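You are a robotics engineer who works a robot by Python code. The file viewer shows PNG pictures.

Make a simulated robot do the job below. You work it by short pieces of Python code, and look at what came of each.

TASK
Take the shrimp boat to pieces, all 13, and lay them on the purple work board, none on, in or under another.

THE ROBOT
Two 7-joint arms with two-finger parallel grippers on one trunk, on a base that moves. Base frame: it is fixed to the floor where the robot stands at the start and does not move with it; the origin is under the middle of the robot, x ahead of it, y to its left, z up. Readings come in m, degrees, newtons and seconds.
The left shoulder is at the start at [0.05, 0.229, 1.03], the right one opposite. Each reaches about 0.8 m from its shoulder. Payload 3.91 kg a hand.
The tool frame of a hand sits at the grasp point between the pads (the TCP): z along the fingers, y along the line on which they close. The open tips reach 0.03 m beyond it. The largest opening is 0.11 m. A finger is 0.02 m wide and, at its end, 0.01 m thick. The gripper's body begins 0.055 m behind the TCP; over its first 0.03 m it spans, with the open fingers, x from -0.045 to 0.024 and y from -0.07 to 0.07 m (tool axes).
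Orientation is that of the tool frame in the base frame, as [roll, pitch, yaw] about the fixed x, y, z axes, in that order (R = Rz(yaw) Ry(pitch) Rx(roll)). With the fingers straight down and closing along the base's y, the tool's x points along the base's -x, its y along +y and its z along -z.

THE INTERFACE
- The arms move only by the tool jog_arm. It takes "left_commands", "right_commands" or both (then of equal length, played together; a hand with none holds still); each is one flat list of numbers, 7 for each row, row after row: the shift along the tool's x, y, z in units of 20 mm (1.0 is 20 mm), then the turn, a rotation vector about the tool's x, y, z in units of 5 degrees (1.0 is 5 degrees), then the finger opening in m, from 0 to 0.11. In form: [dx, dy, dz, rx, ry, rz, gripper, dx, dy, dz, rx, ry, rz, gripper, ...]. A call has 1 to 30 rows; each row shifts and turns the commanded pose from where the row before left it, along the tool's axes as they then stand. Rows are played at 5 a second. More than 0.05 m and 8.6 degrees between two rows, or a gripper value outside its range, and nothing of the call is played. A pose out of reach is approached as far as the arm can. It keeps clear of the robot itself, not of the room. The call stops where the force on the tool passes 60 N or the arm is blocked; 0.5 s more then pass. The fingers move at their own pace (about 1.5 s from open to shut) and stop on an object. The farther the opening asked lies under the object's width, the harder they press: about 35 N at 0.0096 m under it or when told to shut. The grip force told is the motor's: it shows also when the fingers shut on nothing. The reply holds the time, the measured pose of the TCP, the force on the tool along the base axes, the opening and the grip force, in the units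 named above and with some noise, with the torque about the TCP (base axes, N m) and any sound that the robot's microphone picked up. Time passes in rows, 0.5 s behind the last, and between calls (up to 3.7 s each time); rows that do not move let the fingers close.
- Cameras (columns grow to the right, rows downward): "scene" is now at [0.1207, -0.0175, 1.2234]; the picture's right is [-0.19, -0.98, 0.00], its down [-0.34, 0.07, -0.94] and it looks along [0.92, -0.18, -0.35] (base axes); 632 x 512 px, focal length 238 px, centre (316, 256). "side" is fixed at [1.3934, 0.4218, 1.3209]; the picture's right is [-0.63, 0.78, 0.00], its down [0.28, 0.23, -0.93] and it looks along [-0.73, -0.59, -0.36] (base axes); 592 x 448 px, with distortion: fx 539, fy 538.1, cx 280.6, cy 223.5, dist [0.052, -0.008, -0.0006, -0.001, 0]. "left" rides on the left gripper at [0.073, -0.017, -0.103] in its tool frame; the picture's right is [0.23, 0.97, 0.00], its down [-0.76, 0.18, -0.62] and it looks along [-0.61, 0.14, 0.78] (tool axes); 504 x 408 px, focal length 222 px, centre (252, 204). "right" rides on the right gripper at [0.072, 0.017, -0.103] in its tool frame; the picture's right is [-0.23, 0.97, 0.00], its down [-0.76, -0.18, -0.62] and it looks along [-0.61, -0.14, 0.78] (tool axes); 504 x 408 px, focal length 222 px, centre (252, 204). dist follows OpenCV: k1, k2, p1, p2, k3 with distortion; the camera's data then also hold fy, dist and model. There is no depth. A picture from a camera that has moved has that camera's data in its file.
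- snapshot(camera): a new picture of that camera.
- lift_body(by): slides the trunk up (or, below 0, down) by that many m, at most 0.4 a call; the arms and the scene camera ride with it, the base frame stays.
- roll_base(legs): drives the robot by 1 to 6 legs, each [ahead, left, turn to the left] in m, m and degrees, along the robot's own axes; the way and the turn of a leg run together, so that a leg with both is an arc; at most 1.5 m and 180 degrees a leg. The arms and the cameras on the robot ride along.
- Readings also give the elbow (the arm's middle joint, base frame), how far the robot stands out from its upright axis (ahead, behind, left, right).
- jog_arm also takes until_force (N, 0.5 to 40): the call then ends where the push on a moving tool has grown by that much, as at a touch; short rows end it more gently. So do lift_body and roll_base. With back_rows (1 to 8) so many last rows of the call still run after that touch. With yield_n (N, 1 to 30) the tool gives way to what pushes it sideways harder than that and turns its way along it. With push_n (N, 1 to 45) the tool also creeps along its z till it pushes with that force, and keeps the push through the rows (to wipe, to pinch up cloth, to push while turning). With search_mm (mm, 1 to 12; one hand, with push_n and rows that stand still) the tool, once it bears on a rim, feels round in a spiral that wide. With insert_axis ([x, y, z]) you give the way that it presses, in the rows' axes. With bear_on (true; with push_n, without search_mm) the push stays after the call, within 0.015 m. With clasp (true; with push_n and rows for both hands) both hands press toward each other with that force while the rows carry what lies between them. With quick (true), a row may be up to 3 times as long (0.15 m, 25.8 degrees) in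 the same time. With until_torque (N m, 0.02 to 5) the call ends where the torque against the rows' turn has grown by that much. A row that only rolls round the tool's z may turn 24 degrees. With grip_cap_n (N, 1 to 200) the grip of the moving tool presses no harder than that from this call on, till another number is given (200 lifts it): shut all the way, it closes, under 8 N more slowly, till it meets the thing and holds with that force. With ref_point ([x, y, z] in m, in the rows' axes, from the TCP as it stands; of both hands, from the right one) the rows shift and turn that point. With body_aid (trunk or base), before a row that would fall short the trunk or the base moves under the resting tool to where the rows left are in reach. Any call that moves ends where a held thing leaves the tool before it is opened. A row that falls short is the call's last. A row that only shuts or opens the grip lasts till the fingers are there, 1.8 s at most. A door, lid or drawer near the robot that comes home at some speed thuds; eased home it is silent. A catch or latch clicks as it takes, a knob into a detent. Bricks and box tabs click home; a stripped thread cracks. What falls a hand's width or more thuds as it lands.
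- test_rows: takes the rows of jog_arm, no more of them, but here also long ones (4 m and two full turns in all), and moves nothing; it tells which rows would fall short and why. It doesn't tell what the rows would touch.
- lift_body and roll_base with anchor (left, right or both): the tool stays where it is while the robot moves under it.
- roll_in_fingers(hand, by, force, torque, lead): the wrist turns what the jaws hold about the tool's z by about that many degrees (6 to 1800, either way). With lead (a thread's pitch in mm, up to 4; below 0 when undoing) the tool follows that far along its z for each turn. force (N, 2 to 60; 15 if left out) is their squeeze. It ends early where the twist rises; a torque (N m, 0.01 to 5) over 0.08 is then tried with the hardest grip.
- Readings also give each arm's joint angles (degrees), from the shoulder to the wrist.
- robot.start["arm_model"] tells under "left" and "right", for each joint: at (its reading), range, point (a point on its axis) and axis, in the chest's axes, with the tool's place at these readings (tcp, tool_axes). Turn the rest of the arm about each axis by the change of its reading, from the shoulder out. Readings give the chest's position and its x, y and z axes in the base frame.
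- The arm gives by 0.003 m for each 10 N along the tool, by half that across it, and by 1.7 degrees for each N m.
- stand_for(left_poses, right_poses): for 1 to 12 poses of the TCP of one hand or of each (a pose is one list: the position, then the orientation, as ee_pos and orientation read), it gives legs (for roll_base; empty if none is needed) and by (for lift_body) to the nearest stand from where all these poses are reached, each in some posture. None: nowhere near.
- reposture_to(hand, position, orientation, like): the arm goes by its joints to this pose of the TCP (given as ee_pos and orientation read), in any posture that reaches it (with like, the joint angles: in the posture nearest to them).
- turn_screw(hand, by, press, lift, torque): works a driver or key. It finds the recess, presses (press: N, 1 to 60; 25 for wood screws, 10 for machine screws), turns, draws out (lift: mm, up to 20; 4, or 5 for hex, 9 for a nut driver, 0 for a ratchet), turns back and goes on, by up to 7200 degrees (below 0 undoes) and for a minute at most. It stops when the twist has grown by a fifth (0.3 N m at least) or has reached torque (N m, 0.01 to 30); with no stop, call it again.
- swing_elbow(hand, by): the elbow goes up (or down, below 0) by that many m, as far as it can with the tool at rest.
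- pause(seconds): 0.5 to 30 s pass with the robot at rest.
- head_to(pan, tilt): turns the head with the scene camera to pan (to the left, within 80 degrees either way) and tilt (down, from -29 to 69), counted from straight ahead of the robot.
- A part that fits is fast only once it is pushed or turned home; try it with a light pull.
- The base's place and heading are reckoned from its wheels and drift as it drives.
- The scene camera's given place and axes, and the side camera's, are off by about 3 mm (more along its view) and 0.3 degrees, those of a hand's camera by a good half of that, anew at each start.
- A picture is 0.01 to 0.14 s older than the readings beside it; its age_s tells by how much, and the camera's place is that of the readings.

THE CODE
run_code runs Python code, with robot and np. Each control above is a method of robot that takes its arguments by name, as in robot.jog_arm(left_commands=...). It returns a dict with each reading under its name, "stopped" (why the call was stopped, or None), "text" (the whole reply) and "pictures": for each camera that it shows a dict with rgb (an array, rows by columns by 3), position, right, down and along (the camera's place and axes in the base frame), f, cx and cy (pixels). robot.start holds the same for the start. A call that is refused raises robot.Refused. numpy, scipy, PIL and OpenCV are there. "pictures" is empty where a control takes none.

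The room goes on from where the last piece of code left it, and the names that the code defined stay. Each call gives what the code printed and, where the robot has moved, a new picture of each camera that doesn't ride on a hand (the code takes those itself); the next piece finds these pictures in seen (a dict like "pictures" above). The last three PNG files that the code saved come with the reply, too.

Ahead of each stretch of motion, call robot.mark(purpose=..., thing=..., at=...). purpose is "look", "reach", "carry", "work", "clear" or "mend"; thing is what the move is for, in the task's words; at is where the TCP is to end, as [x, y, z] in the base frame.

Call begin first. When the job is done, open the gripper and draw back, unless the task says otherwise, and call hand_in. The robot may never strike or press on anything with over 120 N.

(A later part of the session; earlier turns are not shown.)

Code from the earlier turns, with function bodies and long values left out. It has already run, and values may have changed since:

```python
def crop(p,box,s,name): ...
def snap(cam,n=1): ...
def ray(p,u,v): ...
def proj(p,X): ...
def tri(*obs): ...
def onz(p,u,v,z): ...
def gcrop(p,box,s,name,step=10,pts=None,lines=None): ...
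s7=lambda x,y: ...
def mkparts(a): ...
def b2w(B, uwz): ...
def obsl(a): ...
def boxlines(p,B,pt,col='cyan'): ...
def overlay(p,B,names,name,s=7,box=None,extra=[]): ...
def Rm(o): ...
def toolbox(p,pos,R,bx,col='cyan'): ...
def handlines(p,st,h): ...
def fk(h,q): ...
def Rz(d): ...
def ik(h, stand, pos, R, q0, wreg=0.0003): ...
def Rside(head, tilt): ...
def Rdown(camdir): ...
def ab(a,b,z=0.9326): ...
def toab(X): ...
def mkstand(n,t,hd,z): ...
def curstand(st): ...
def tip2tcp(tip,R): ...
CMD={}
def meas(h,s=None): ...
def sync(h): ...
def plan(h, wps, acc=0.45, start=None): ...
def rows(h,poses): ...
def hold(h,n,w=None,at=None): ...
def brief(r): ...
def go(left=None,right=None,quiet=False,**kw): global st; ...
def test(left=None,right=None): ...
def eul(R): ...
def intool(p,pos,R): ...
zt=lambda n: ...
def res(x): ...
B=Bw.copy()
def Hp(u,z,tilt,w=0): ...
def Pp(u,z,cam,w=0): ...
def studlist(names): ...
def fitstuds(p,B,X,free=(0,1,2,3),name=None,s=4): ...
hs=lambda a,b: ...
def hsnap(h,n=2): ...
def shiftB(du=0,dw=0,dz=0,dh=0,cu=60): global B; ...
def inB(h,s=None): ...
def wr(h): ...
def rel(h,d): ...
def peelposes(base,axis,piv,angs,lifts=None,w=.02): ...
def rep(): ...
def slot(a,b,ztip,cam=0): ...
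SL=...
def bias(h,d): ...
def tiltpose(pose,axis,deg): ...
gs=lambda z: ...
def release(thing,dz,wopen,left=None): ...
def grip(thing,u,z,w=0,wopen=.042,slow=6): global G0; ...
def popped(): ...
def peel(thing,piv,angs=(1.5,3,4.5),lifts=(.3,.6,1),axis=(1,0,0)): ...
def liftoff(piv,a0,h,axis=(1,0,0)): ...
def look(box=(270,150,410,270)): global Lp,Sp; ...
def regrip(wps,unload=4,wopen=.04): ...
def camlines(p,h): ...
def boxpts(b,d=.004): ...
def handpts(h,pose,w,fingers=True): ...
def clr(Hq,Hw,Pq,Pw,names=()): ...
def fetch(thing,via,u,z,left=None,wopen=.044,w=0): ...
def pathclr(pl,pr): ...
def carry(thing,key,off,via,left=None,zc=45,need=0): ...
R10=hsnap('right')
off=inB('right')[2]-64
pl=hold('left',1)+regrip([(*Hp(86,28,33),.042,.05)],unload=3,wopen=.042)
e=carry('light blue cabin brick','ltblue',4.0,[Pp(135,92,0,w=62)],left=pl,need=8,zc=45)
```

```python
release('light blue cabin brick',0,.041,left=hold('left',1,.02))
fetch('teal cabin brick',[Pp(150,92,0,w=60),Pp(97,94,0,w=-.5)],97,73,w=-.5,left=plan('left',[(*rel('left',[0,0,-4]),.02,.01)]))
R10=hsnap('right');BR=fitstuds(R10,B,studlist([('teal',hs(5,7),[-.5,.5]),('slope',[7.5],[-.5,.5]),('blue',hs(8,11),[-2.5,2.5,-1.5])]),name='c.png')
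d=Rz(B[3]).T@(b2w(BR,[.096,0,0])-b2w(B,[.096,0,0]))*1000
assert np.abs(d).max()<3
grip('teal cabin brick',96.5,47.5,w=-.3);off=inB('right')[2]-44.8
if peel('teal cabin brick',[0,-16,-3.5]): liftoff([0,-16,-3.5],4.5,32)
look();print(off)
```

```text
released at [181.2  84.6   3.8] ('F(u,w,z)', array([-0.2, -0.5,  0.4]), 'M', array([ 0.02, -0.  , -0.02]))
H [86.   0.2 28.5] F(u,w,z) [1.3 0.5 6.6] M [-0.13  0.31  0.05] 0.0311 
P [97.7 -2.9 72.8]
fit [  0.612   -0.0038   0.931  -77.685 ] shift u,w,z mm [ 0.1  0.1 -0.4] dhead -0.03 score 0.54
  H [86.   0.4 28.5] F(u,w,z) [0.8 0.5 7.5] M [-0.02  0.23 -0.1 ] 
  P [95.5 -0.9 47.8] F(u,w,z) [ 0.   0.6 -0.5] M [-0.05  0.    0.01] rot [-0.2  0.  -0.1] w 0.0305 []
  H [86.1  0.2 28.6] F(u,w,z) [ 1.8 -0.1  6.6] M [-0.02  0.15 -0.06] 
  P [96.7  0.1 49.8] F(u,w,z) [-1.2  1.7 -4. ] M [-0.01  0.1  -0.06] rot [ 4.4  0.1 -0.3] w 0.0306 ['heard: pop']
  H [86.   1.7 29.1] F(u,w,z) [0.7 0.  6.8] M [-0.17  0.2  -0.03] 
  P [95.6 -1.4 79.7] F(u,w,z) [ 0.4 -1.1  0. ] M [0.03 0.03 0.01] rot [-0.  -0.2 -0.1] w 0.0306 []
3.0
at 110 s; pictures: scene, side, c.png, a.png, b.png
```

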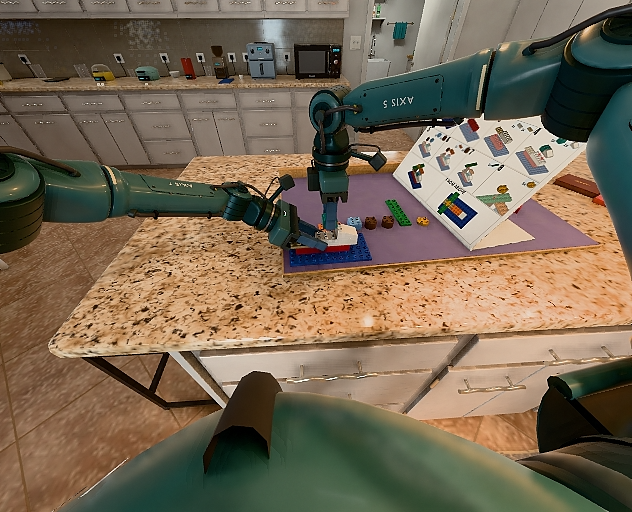

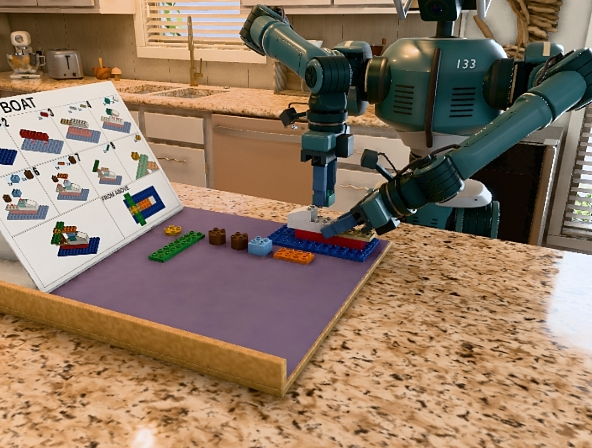

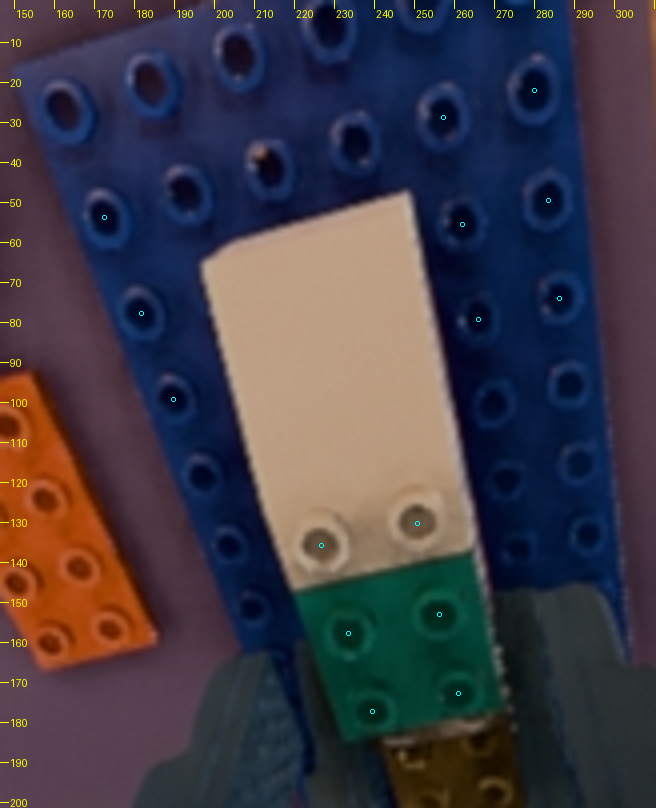

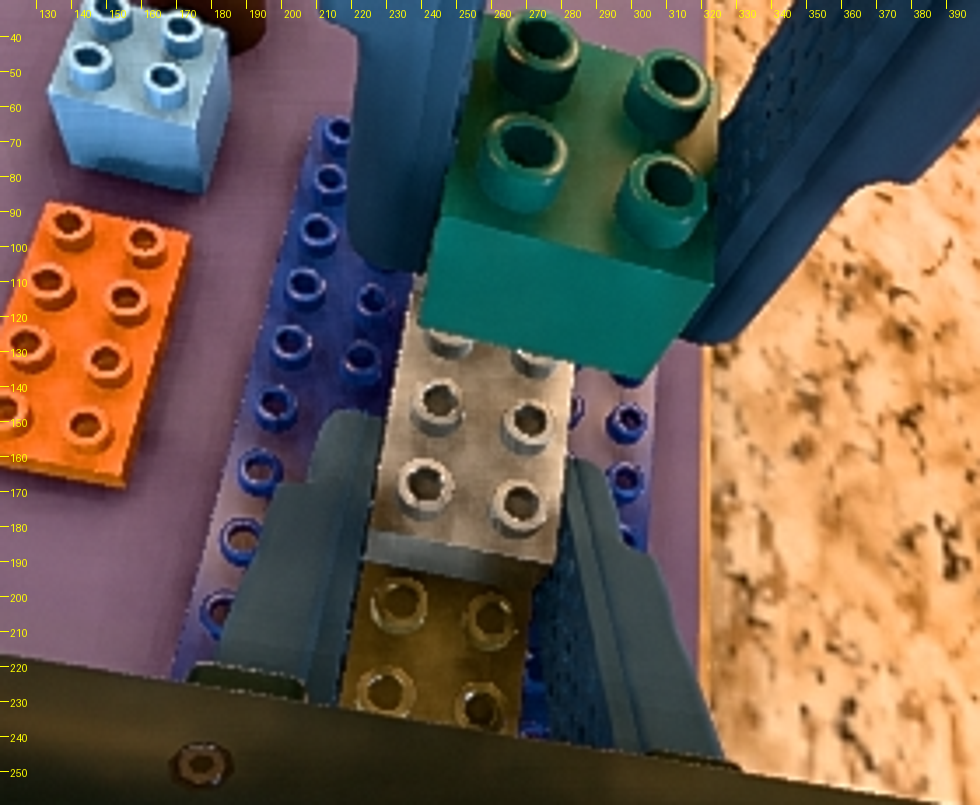

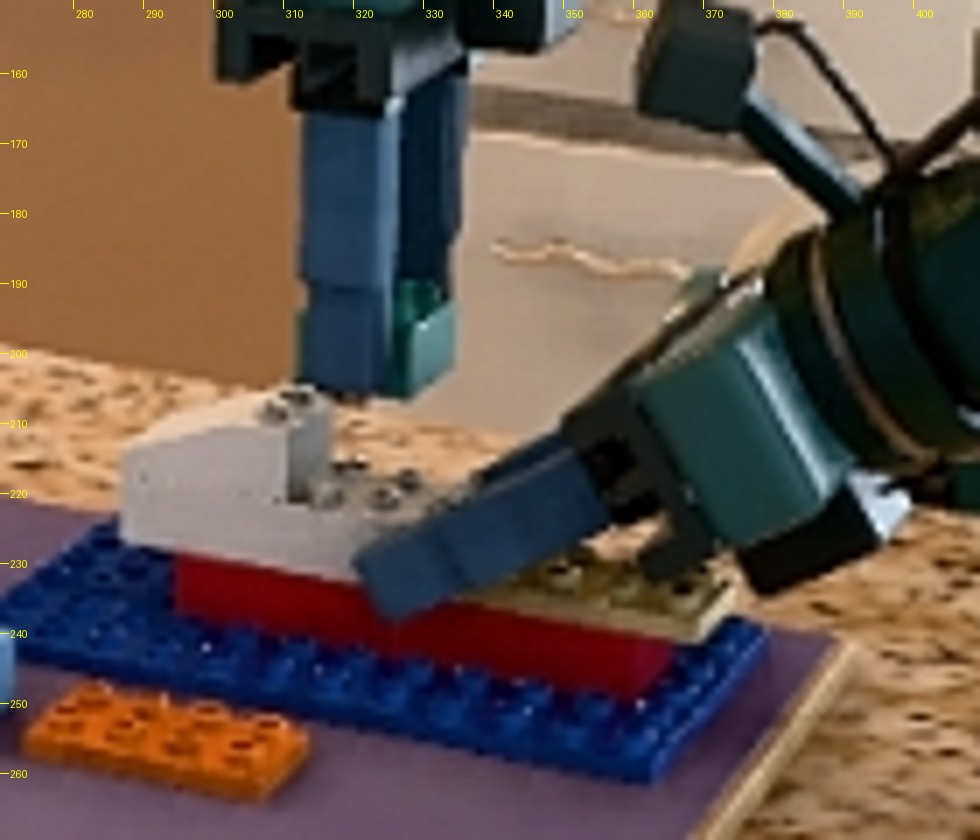

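```python
e=carry('teal cabin brick','teal',2.8,[Pp(175,87,0,w=5)],zc=40)
Cp=snap('scene');gcrop(Cp,(330,100,560,280),5,'a.png');Sp=snap('side');gcrop(Sp,(90,90,290,280),5,'b.png')
```

```text
H [85.8  1.8 29.1] F(u,w,z) [1.2 0.2 5.8] M [-0.24 -0.02 -0.19] 
P [374.8  27.3   4.4] F(u,w,z) [0.4 0.3 4. ] M [-0.08  0.08  0.  ] want z 2.8 q [106.3, 52.6, -122.0, 72.2, -74.3, 75.3, 109.1] [0.4646, -0.5054, 1.2264]
at 113 s; pictures: scene, side, a.png, b.png
```

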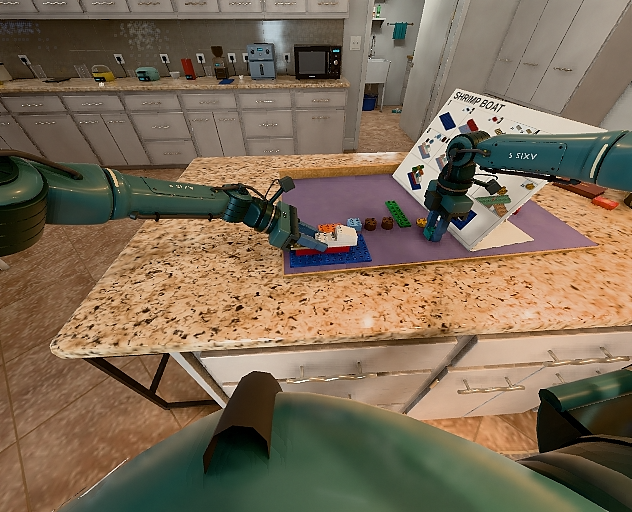

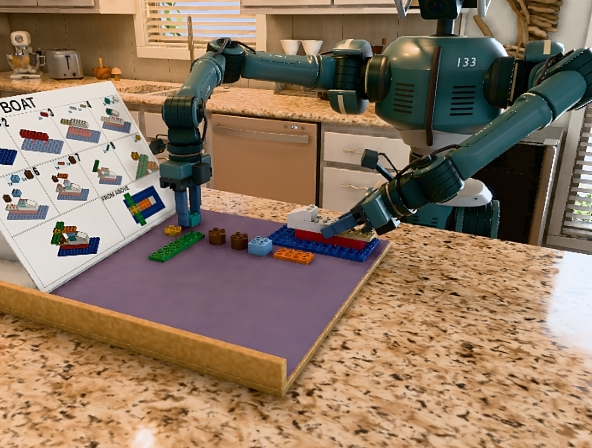

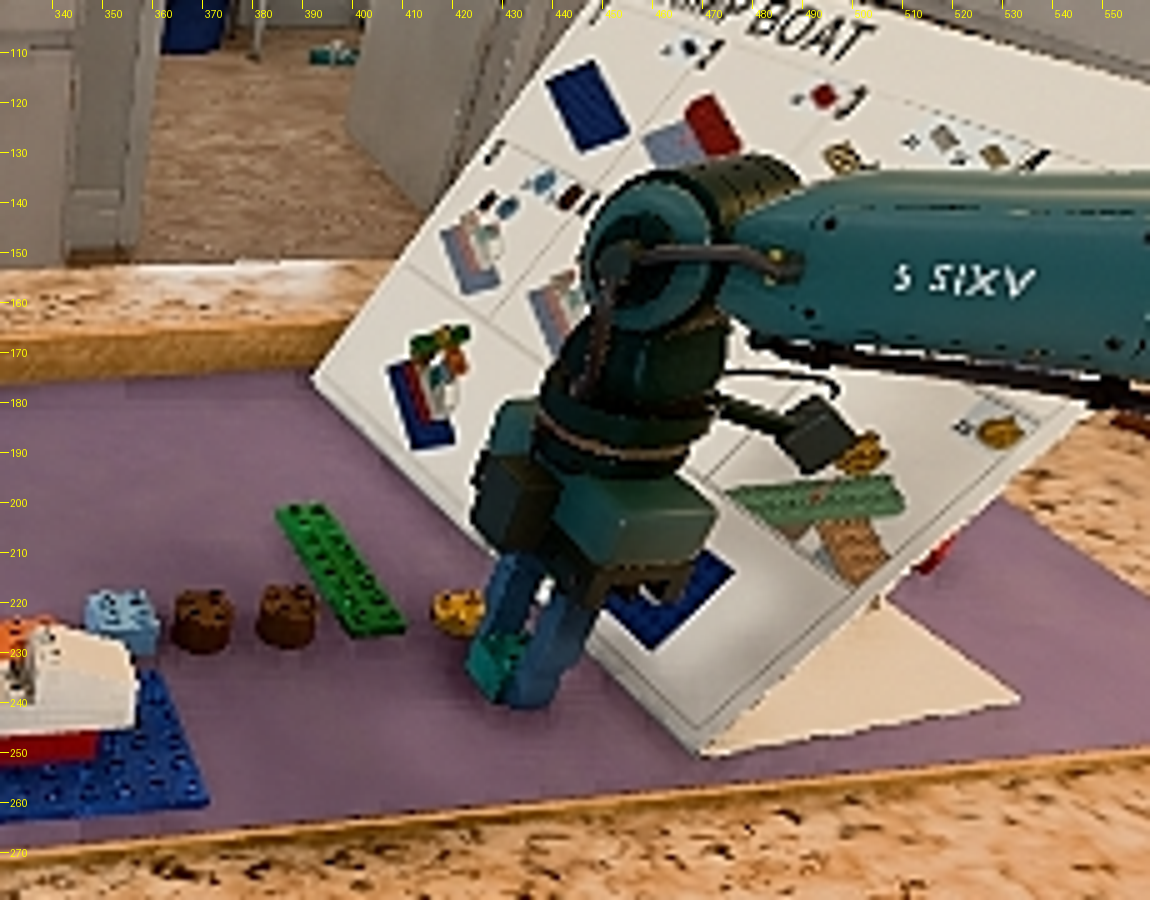

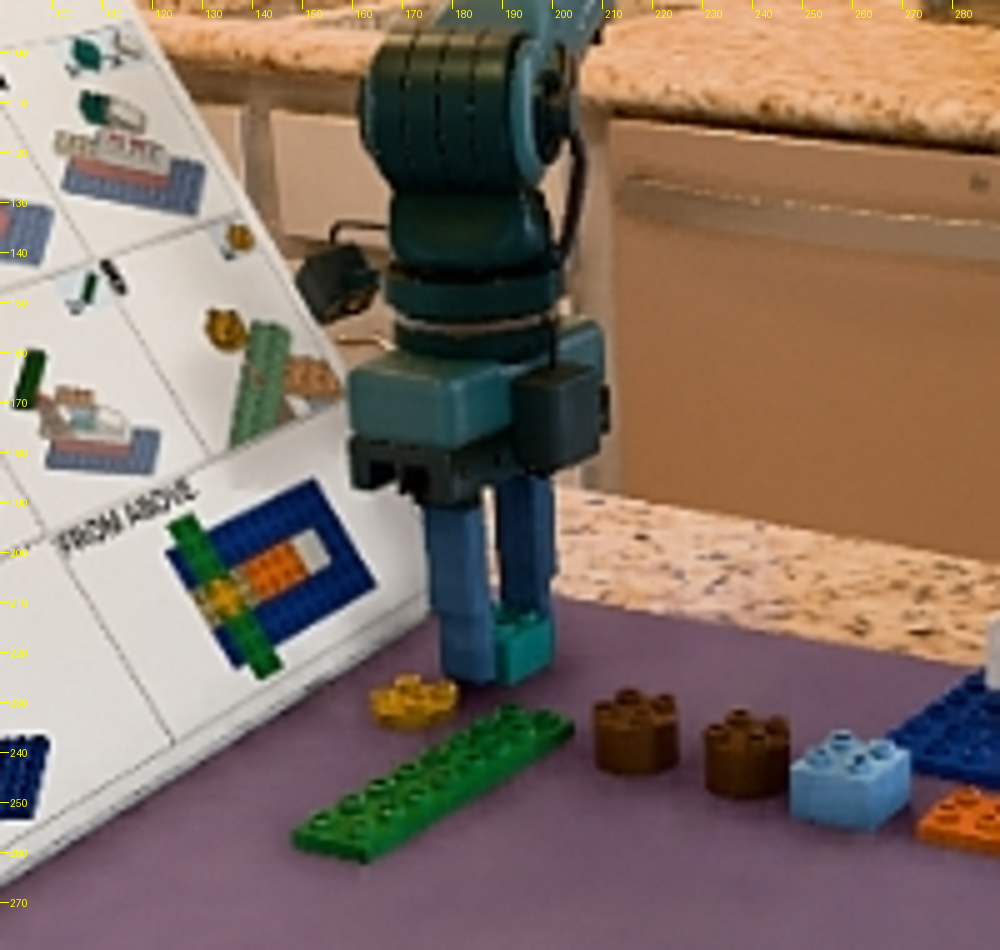

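```python
release('teal cabin brick',0,.040)
fetch('white slope',[Pp(190,88,0,w=3),Pp(127,90,0,w=0)],127,72,w=0)
R10=hsnap('right');BR=fitstuds(R10,B,studlist([('white',hs(4,6),[-.5,.5]),('slope',[7.5],[-.5,.5]),('blue',hs(9,12),[-2.5,2.5,-1.5])]),name='c.png')
d=Rz(B[3]).T@(b2w(BR,[.127,0,0])-b2w(B,[.127,0,0]))*1000;print(d)
assert np.abs(d).max()<3.5
grip('white slope',127,47,w=d[1]*.7);off=inB('right')[2]-44.8
if peel('white slope',[0,-16,-3]): liftoff([0,-16,-3],4.5,22)
look();print(off)
```

```text
released at [374.8  26.    3.9] ('F(u,w,z)', array([-0.6, -0.2, -0.1]), 'M', array([-0.02,  0.  , -0.06]))
H [85.7  1.8 29. ] F(u,w,z) [ 0.7 -0.2  5.8] M [ 0.17 -0.24  0.04] 0.0311 
P [126.5  -0.1  74.1]
fit [  0.6131  -0.0047   0.9303 -77.8446] shift u,w,z mm [ 1.2  0.6 -1.1] dhead -0.19 score 0.5
[ 1.1752  0.6002 -1.1045]
  H [85.7  1.7 29. ] F(u,w,z) [ 0.8 -1.2  6.4] M [-0.   -0.16 -0.08] 
  P [127.4   0.4  46.1] F(u,w,z) [-0.6  0.9 -0.3] M [-0.01  0.    0.01] rot [-0.  -0.1 -0. ] w 0.0308 []
  H [85.8  1.5 29. ] F(u,w,z) [ 0.9 -1.7  6.9] M [-0.07  0.02 -0.07] 
  P [126.5  -0.   49.3] F(u,w,z) [-0.9  1.4 -1.6] M [-0.17 -0.01 -0.07] rot [ 3.9 -0.1 -0. ] w 0.0308 ['heard: pop']
  H [87.9  0.8 28.8] F(u,w,z) [3.5 0.4 6.4] M [ 0.08  0.21 -0.07] 
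  P [127.9   0.5  70. ] F(u,w,z) [-0.3 -1.4 -0.3] M [-0.02  0.    0.02] rot [ 0.5  0.1 -0.1] w 0.0308 []
1.3000000000000043
at 121 s; pictures: scene, side, c.png, a.png, b.png
```

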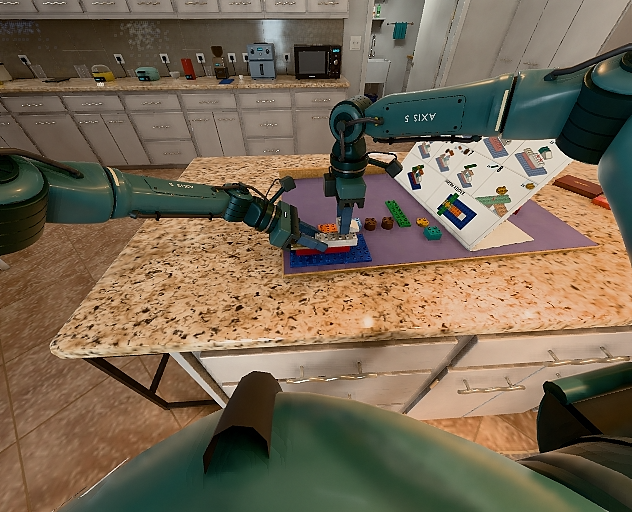

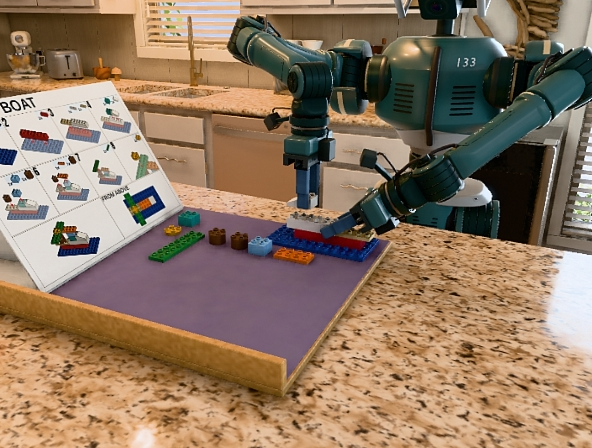

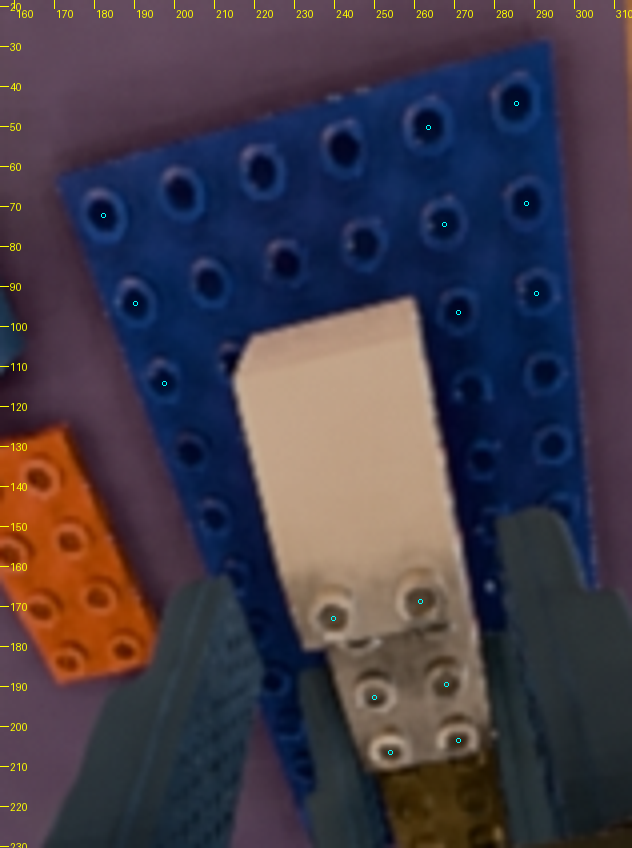

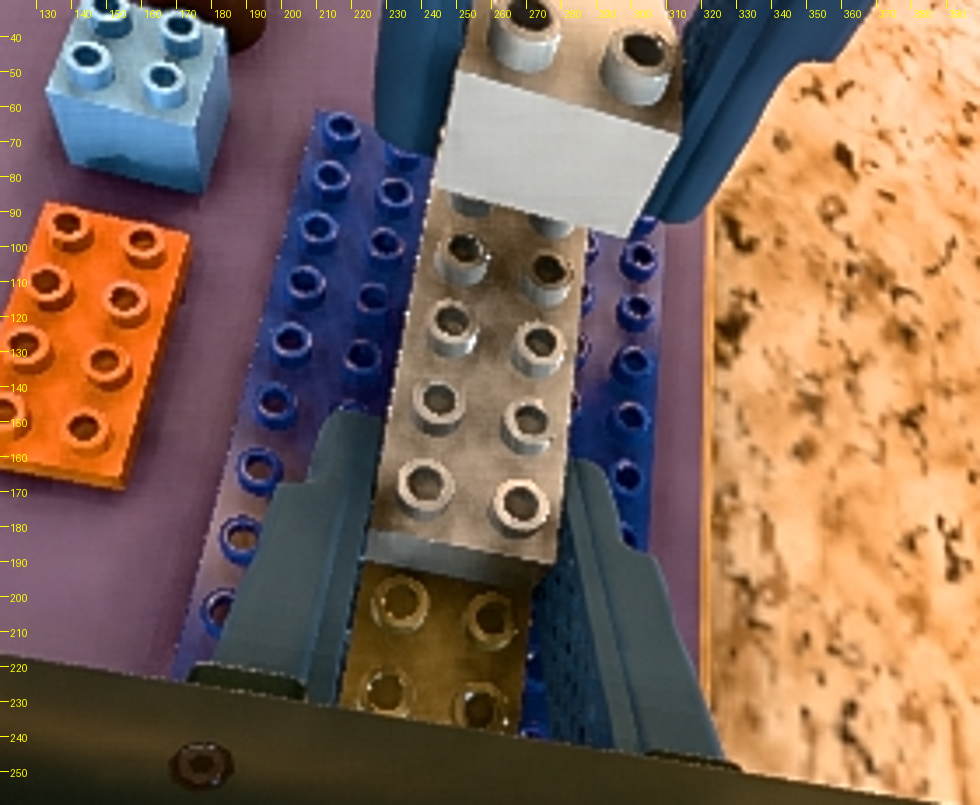

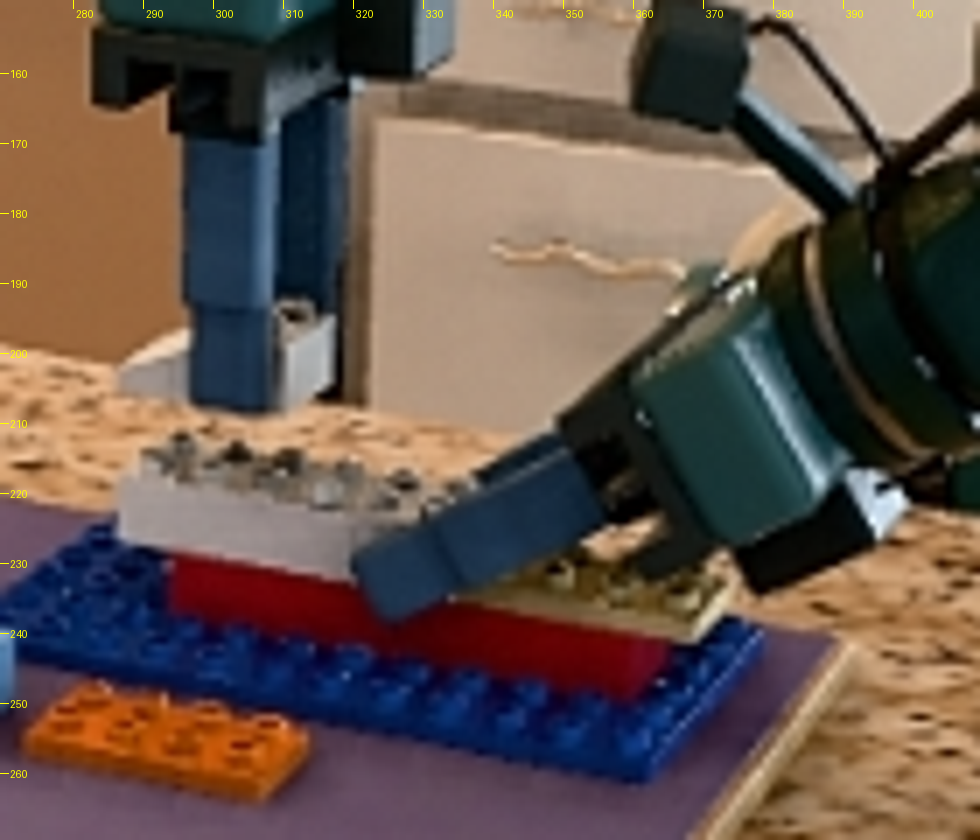

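```python
shiftB(2.2,.6,0,-.1)
SL['slope']=(.150,-.052)
pl=regrip([(*Hp(46,26,27),.07,.1)],unload=3,wopen=.05)
pl=pl[:3]+pl[4:]
print(clr(Hp(46,26,27),.07,slot(*SL['slope'],1),.041))
e=carry('white slope','slope',1.3,[Pp(128,80,0,w=55),Pp(105,76,0,w=88)],left=pl,need=5,zc=42)
look((220,150,410,280))
Lp=hsnap('left');BL=fitstuds(Lp,B,studlist([('white',hs(4,9),[-.5,.5]),('tan',hs(0,4),[-.5,.5]),('blue',hs(5,9),[-2.5,2.5])]),name='c.png')
```

```text
{'hands': 1.1, 'bodies': 12.6, 'Hlow': 24.5}
clearance [43.3, 48.7, 48.0, 41.4, 27.5, 14.5, 11.0, 6.5, 5.9, 5.9, 5.9]
H [46.1 -1.2 26.3] F(u,w,z) [ 0.3  0.4 -0.4] M [-0.04  0.02  0.02] 
P [32.  87.4  2.3] F(u,w,z) [-2.   0.2  6.8] M [-0.12 -0.11 -0.01] want z 1.3 q [94.4, 0.6, -113.3, 34.5, -68.2, 80.7, 125.6] [0.4956, -0.2307, 1.1915]
fit [  0.6141  -0.0067   0.9321 -77.6798] shift u,w,z mm [1.2 1.  0.7] dhead 0.07 score 1.0
at 124 s; pictures: scene, side, a.png, b.png, c.png
```

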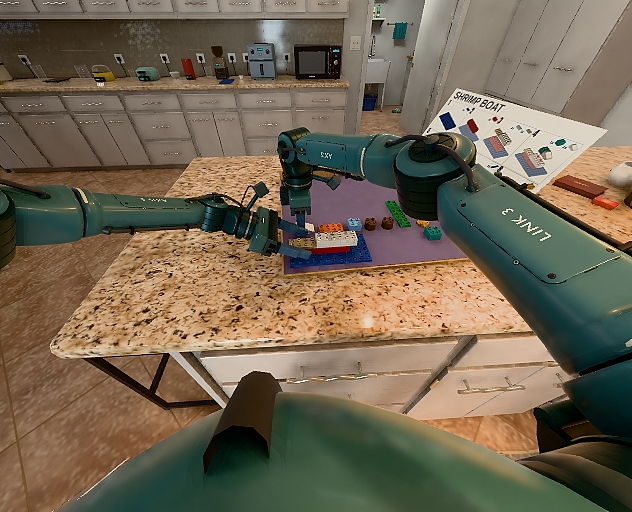

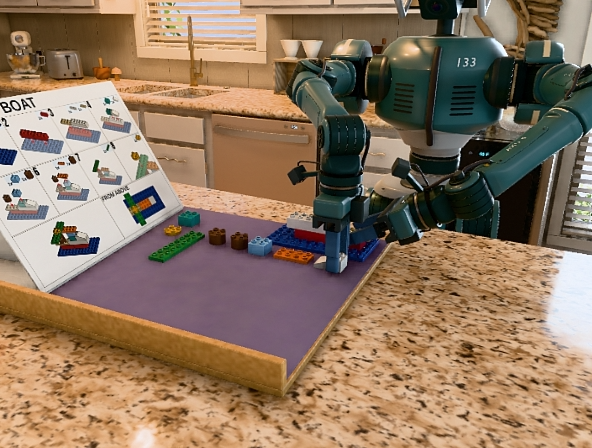

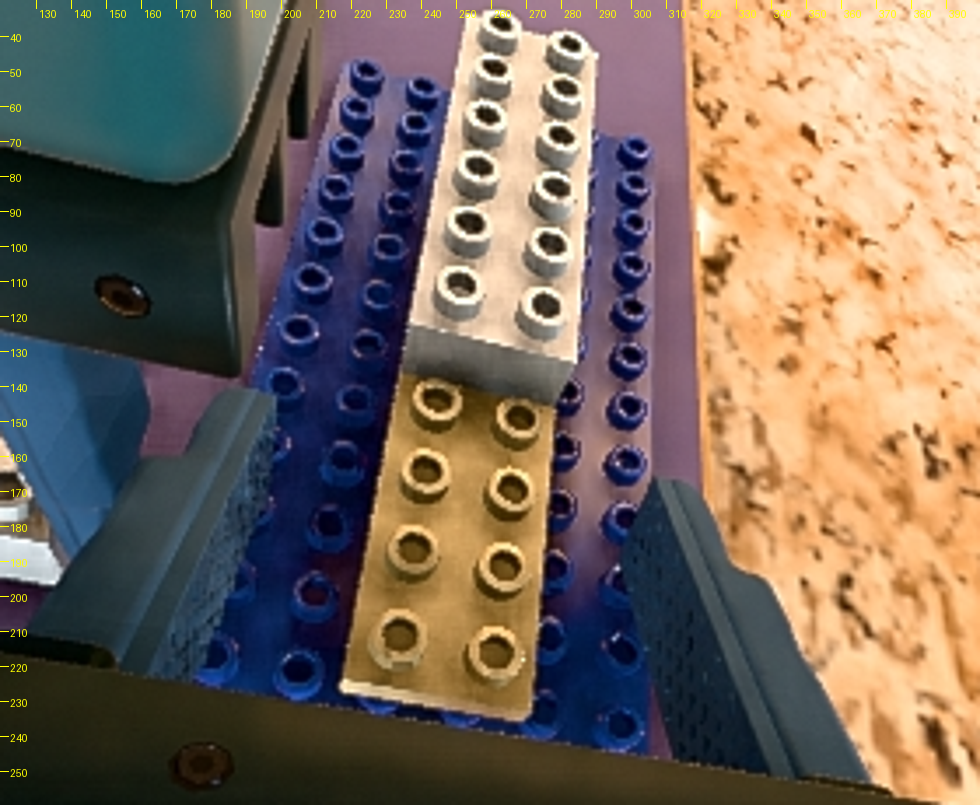

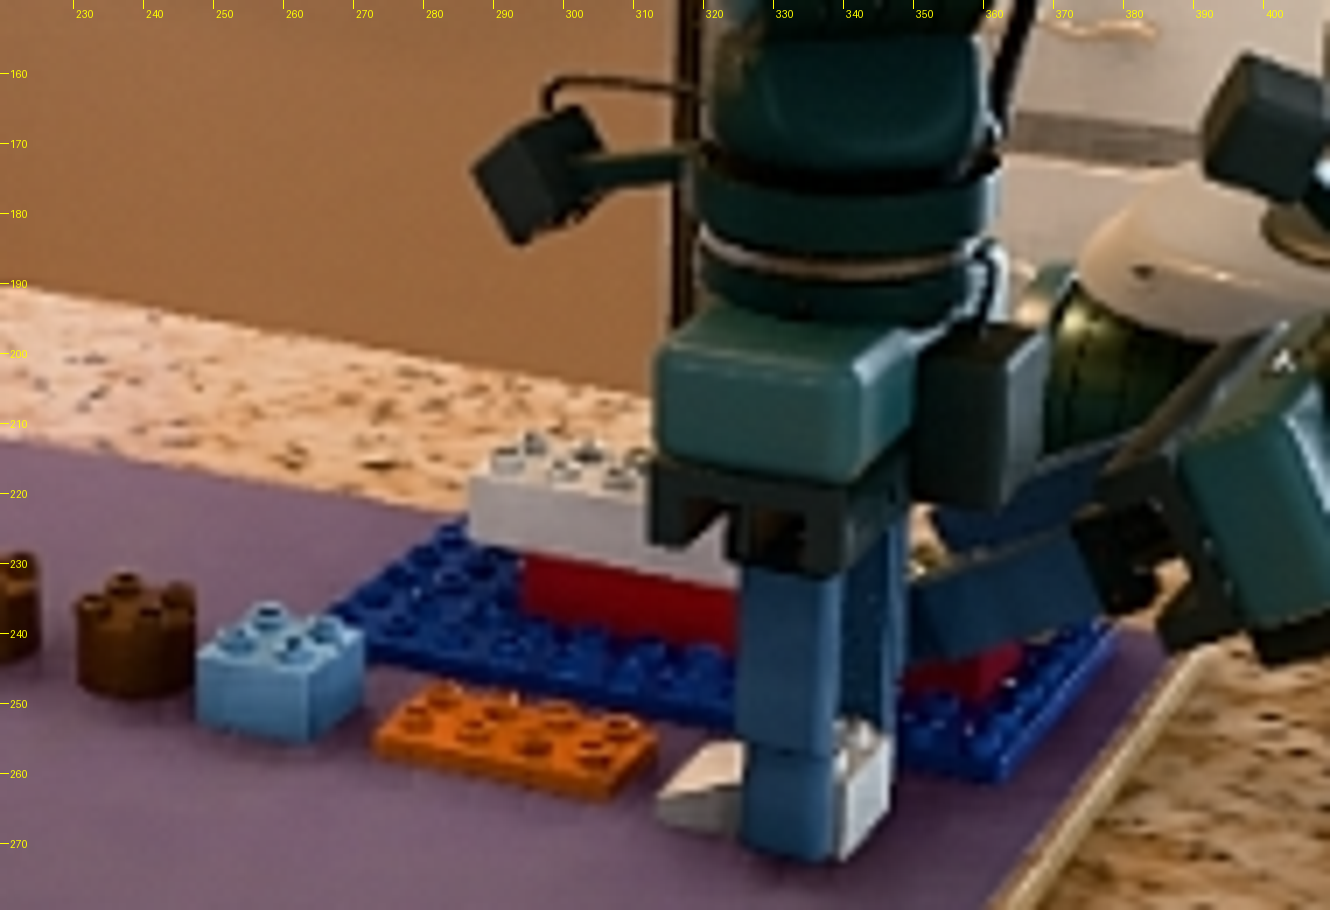

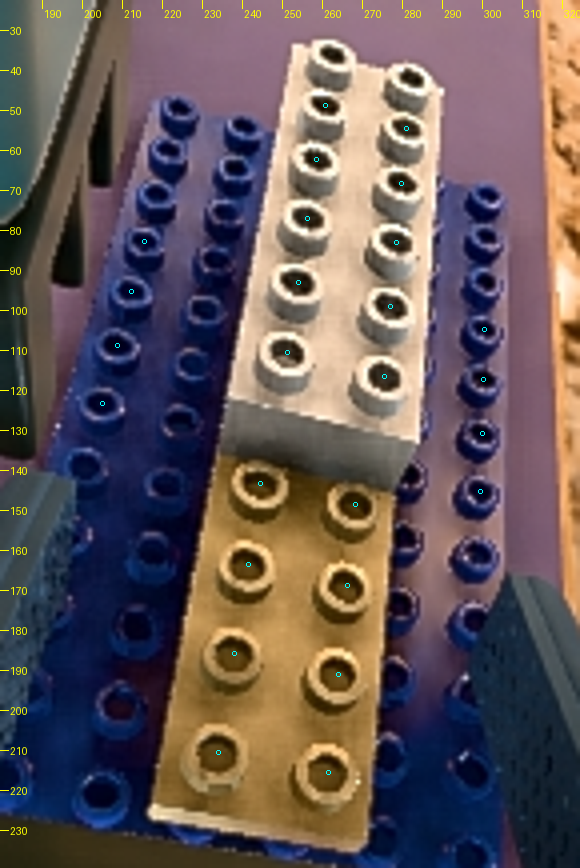

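```python
shiftB(.8,.5,0,0)
release('white slope',0,.037)
pl=hold('left',2)+plan('left',[(*Hp(45.5,20,27),.07,.02),(*Hp(45.5,8,27),.07,.015)])
pr=plan('right',[(*rel('right',[0,0,72]),.037,.15,.015),(*Pp(46,76,0),.040,.18,.02),(*Pp(46,54,0),.040,.08)])
print(pathclr(pl,pr))
robot.mark(purpose='reach',thing='tan deck plate',at=Pp(46,26,0)[0].tolist())
go(left=pl,right=pr);print('H',inB('left'),*wr('left'),'\nP',inB('right'))
R10=hsnap('right');BR=fitstuds(R10,B,studlist([('white',hs(4,8),[-.5,.5]),('tan',hs(1,3),[-.5,.5]),('blue',hs(4,8),[-2.5,2.5,-1.5])]),name='c.png');look()
```

```text
released at [31.2 86.9  2.3] ('F(u,w,z)', array([-0.7,  0.4,  0.3]), 'M', array([-0.01, -0.02,  0.01]))
[2.9, 7.9, 17.2, 22.9, 22.3, 25.6, 24.0, 23.8]
l [ 0.6184 -0.0247  0.9645] [-179.7, -64.1, -77.4] F [-0.9, -0.2, 18.2] M [-0.38, 0.09, 0.0] w 0.0703 0.0 q [  94   14 -125   66   10   44 -106] el [0.34 0.25 1.19]
r [ 0.6207 -0.0521  1.0171] [-179.9, 0.0, -77.9] F [-0.7, -0.8, 0.2] M [0.02, -0.04, 0.03] w 0.0399 0.0 q [ 107   17 -113   75  -69   78  148] el [ 0.5  -0.32  1.26]
time: 127.0 | left joints allow a turn about the tool's z of: [100.0, -290.0] | right joints allow a turn about the tool's z of: [40.0, -320.0] | stops so far: 1 | chest z 1.1786
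H [45.9  1.1 20. ] F(u,w,z) [ 0.  -0.9 18.2] M [-0.17 -0.35  0.  ] 
P [46.2 -2.8 55.7]
fit [  0.6115  -0.0053   0.9312 -77.8652] shift u,w,z mm [-1.6 -2.1 -0.2] dhead -0.12 score 0.57
at 127 s; pictures: scene, side, c.png, a.png, b.png
```

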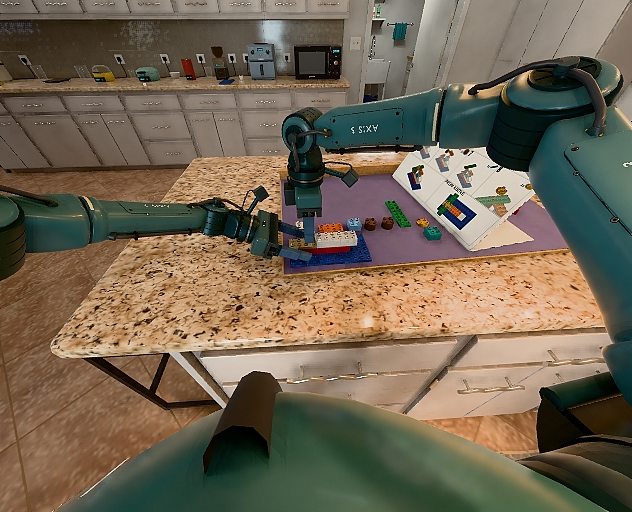

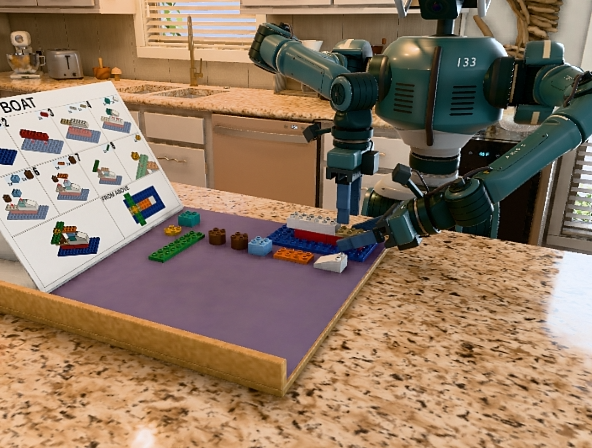

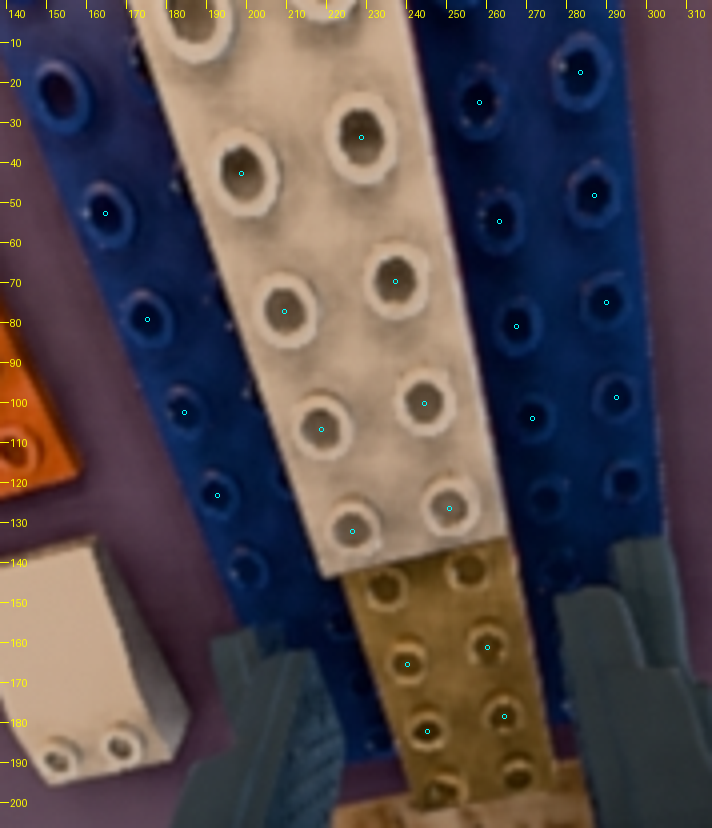

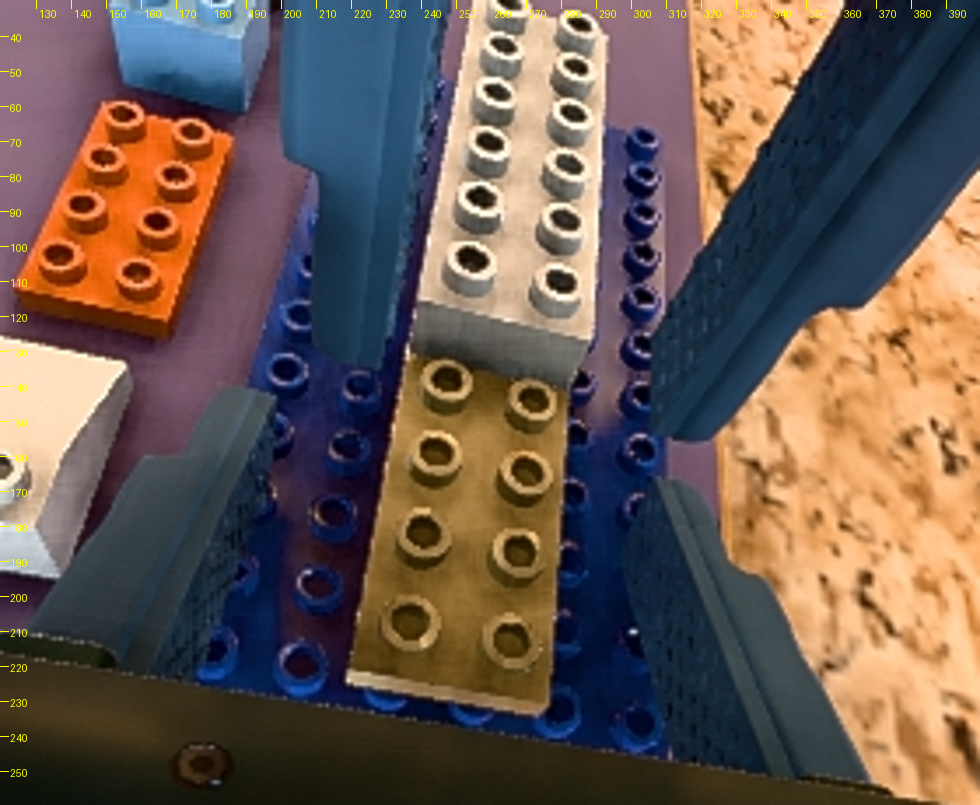

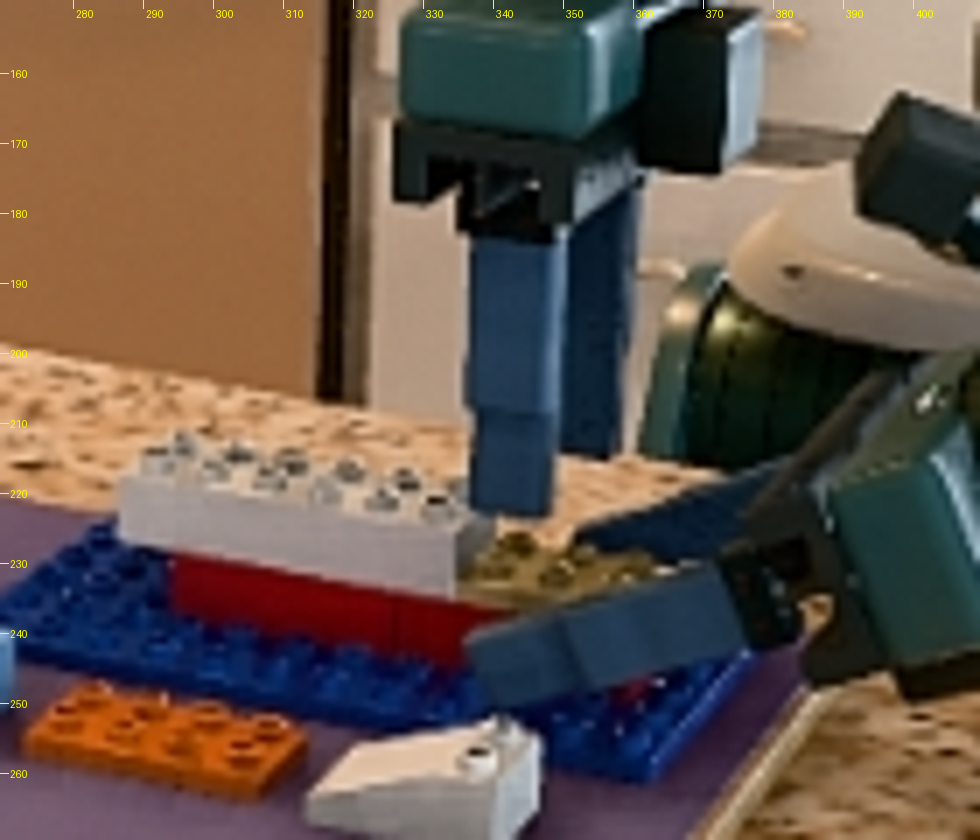

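```python
robot.mark(purpose='reach',thing='tan deck plate',at=Pp(45,26,0)[0].tolist())
go(right=plan('right',[(*Pp(45,32,0,-.7),.039,.06),(*Pp(45,25.7,0,-.7),.039,.02)]),quiet=True);z=inB('right')[2];print(inB('right'),wr('right'))
pr=[]
if not 25.8<z<27.6: pr=[(*rel('right',[0,0,26.6-z]),.039)]
go(right=pr+hold('right',1,.02,pr[-1] if pr else None),quiet=True);G0=CMD['right'];rep();off=inB('right')[2]-25.6
if peel('tan deck plate',[0,-16,-1]): liftoff([0,-16,-1],4.5,34)
look();print(off)
```

```text
[45.4  0.2 27.5] ('F(u,w,z)', array([-0.3, -0.3, -0.9]), 'M', array([ 0.03, -0.02,  0.01]))
  H [45.9  1.  20. ] F(u,w,z) [-0.1  0.  17.9] M [-0.15 -0.42 -0.03] 
  P [45.1  0.2 27.1] F(u,w,z) [-0.8 -0.8 -0.2] M [-0.01 -0.01  0.02] rot [ 0.2 -0.  -0. ] w 0.0306 []
  H [45.9  1.  20. ] F(u,w,z) [-1.2 -0.8 18. ] M [-0.1  -0.4  -0.02] 
  P [45.6 -1.1 28.3] F(u,w,z) [-0.1  1.  -0.8] M [-0.22  0.05  0.02] rot [ 4.1  0.1 -0.1] w 0.0306 ['heard: pop']
  H [46.9  1.4 19.1] F(u,w,z) [ 2.4  0.1 16.8] M [ 0.1  -0.42  0.1 ] 
  P [44.2 -0.4 60.1] F(u,w,z) [-0.3 -0.1  0.5] M [ 0.   -0.03 -0.01] rot [ 0.2 -0.1  0.1] w 0.0306 []
1.5
at 132 s; pictures: scene, side, a.png, b.png
```

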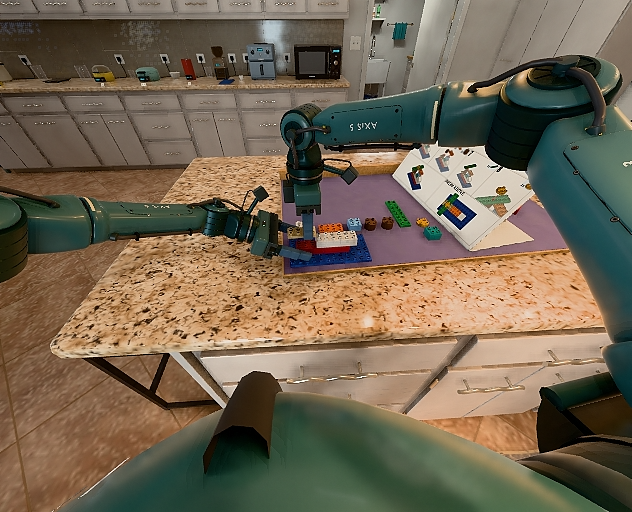

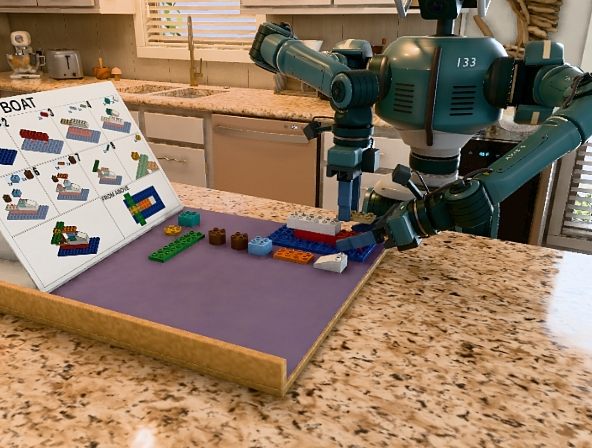

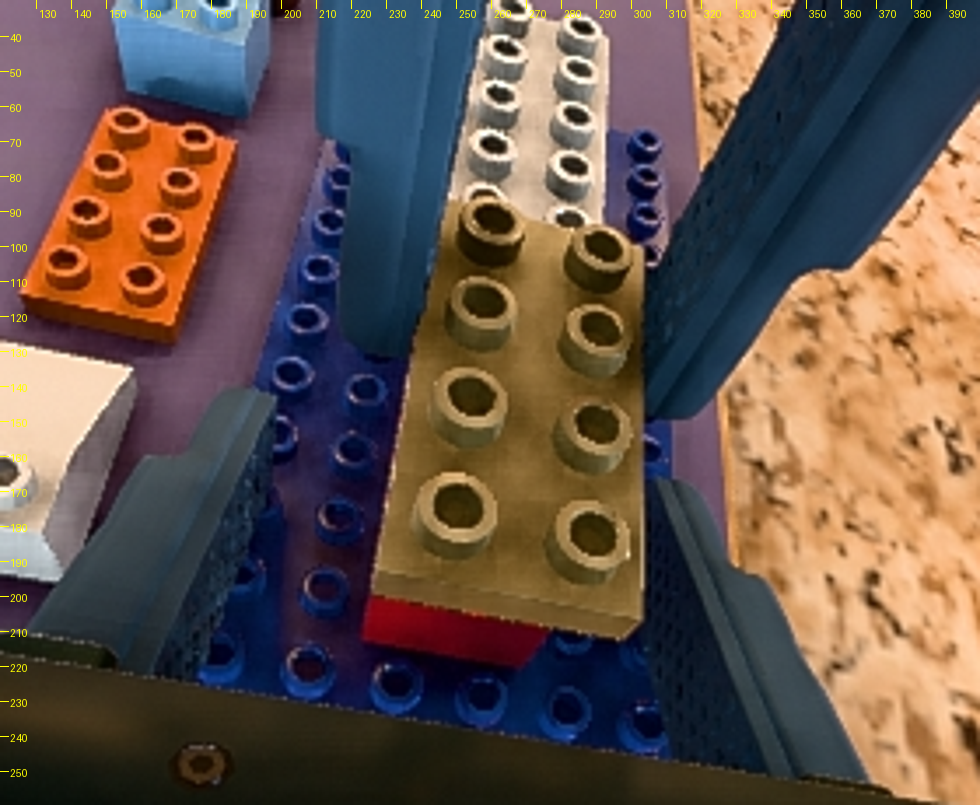

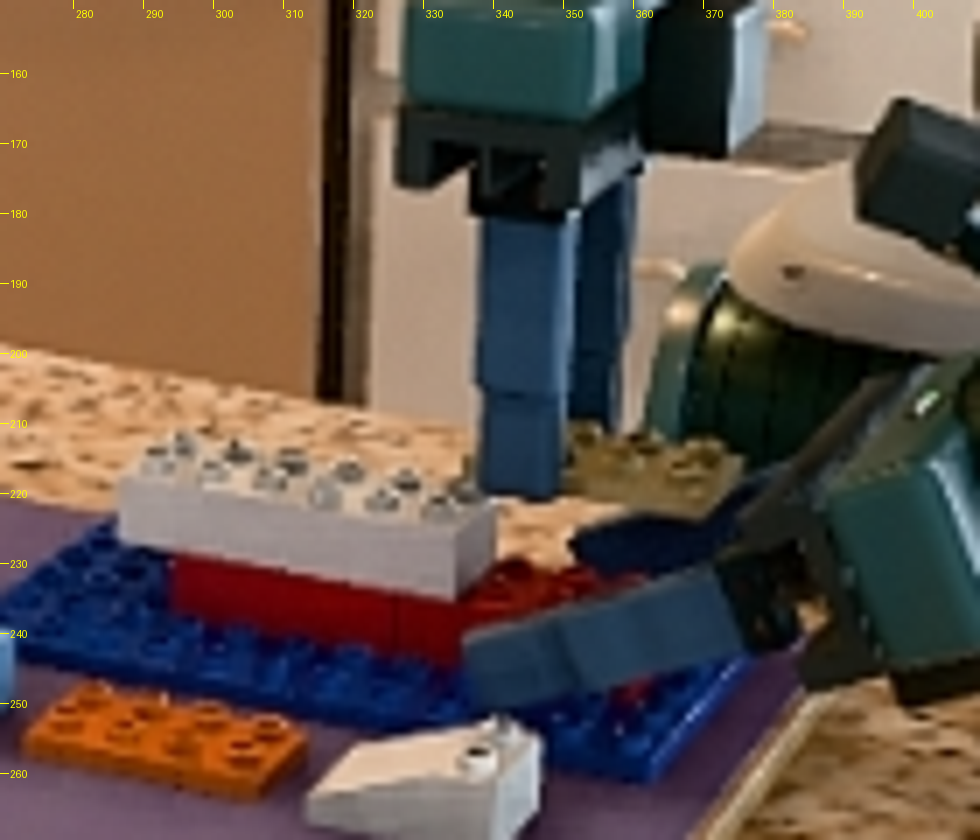

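```python
SL.update(tan=(.032,-.277),white=(.032,-.362),red2=(.086,-.329),red1=(.086,-.254))
e=carry('tan deck plate','tan',1.5,[Pp(75,68,0,w=0),Pp(215,66,0,w=-20)],zc=35)
Cp=snap('scene');gcrop(Cp,(260,160,480,280),5,'a.png')
```

```text
H [46.9  1.4 19.1] F(u,w,z) [ 2.   1.1 16. ] M [ 0.09 -0.45  0.1 ] 
P [260.4 -29.    1.7] F(u,w,z) [ 0.8 -1.3  3.4] M [ 0.04 -0.06 -0.02] want z 1.5 q [109.2, 50.2, -121.9, 93.9, -78.4, 72.6, 132.9] [0.467, -0.4957, 1.2358]
at 135 s; pictures: scene, side, a.png
```

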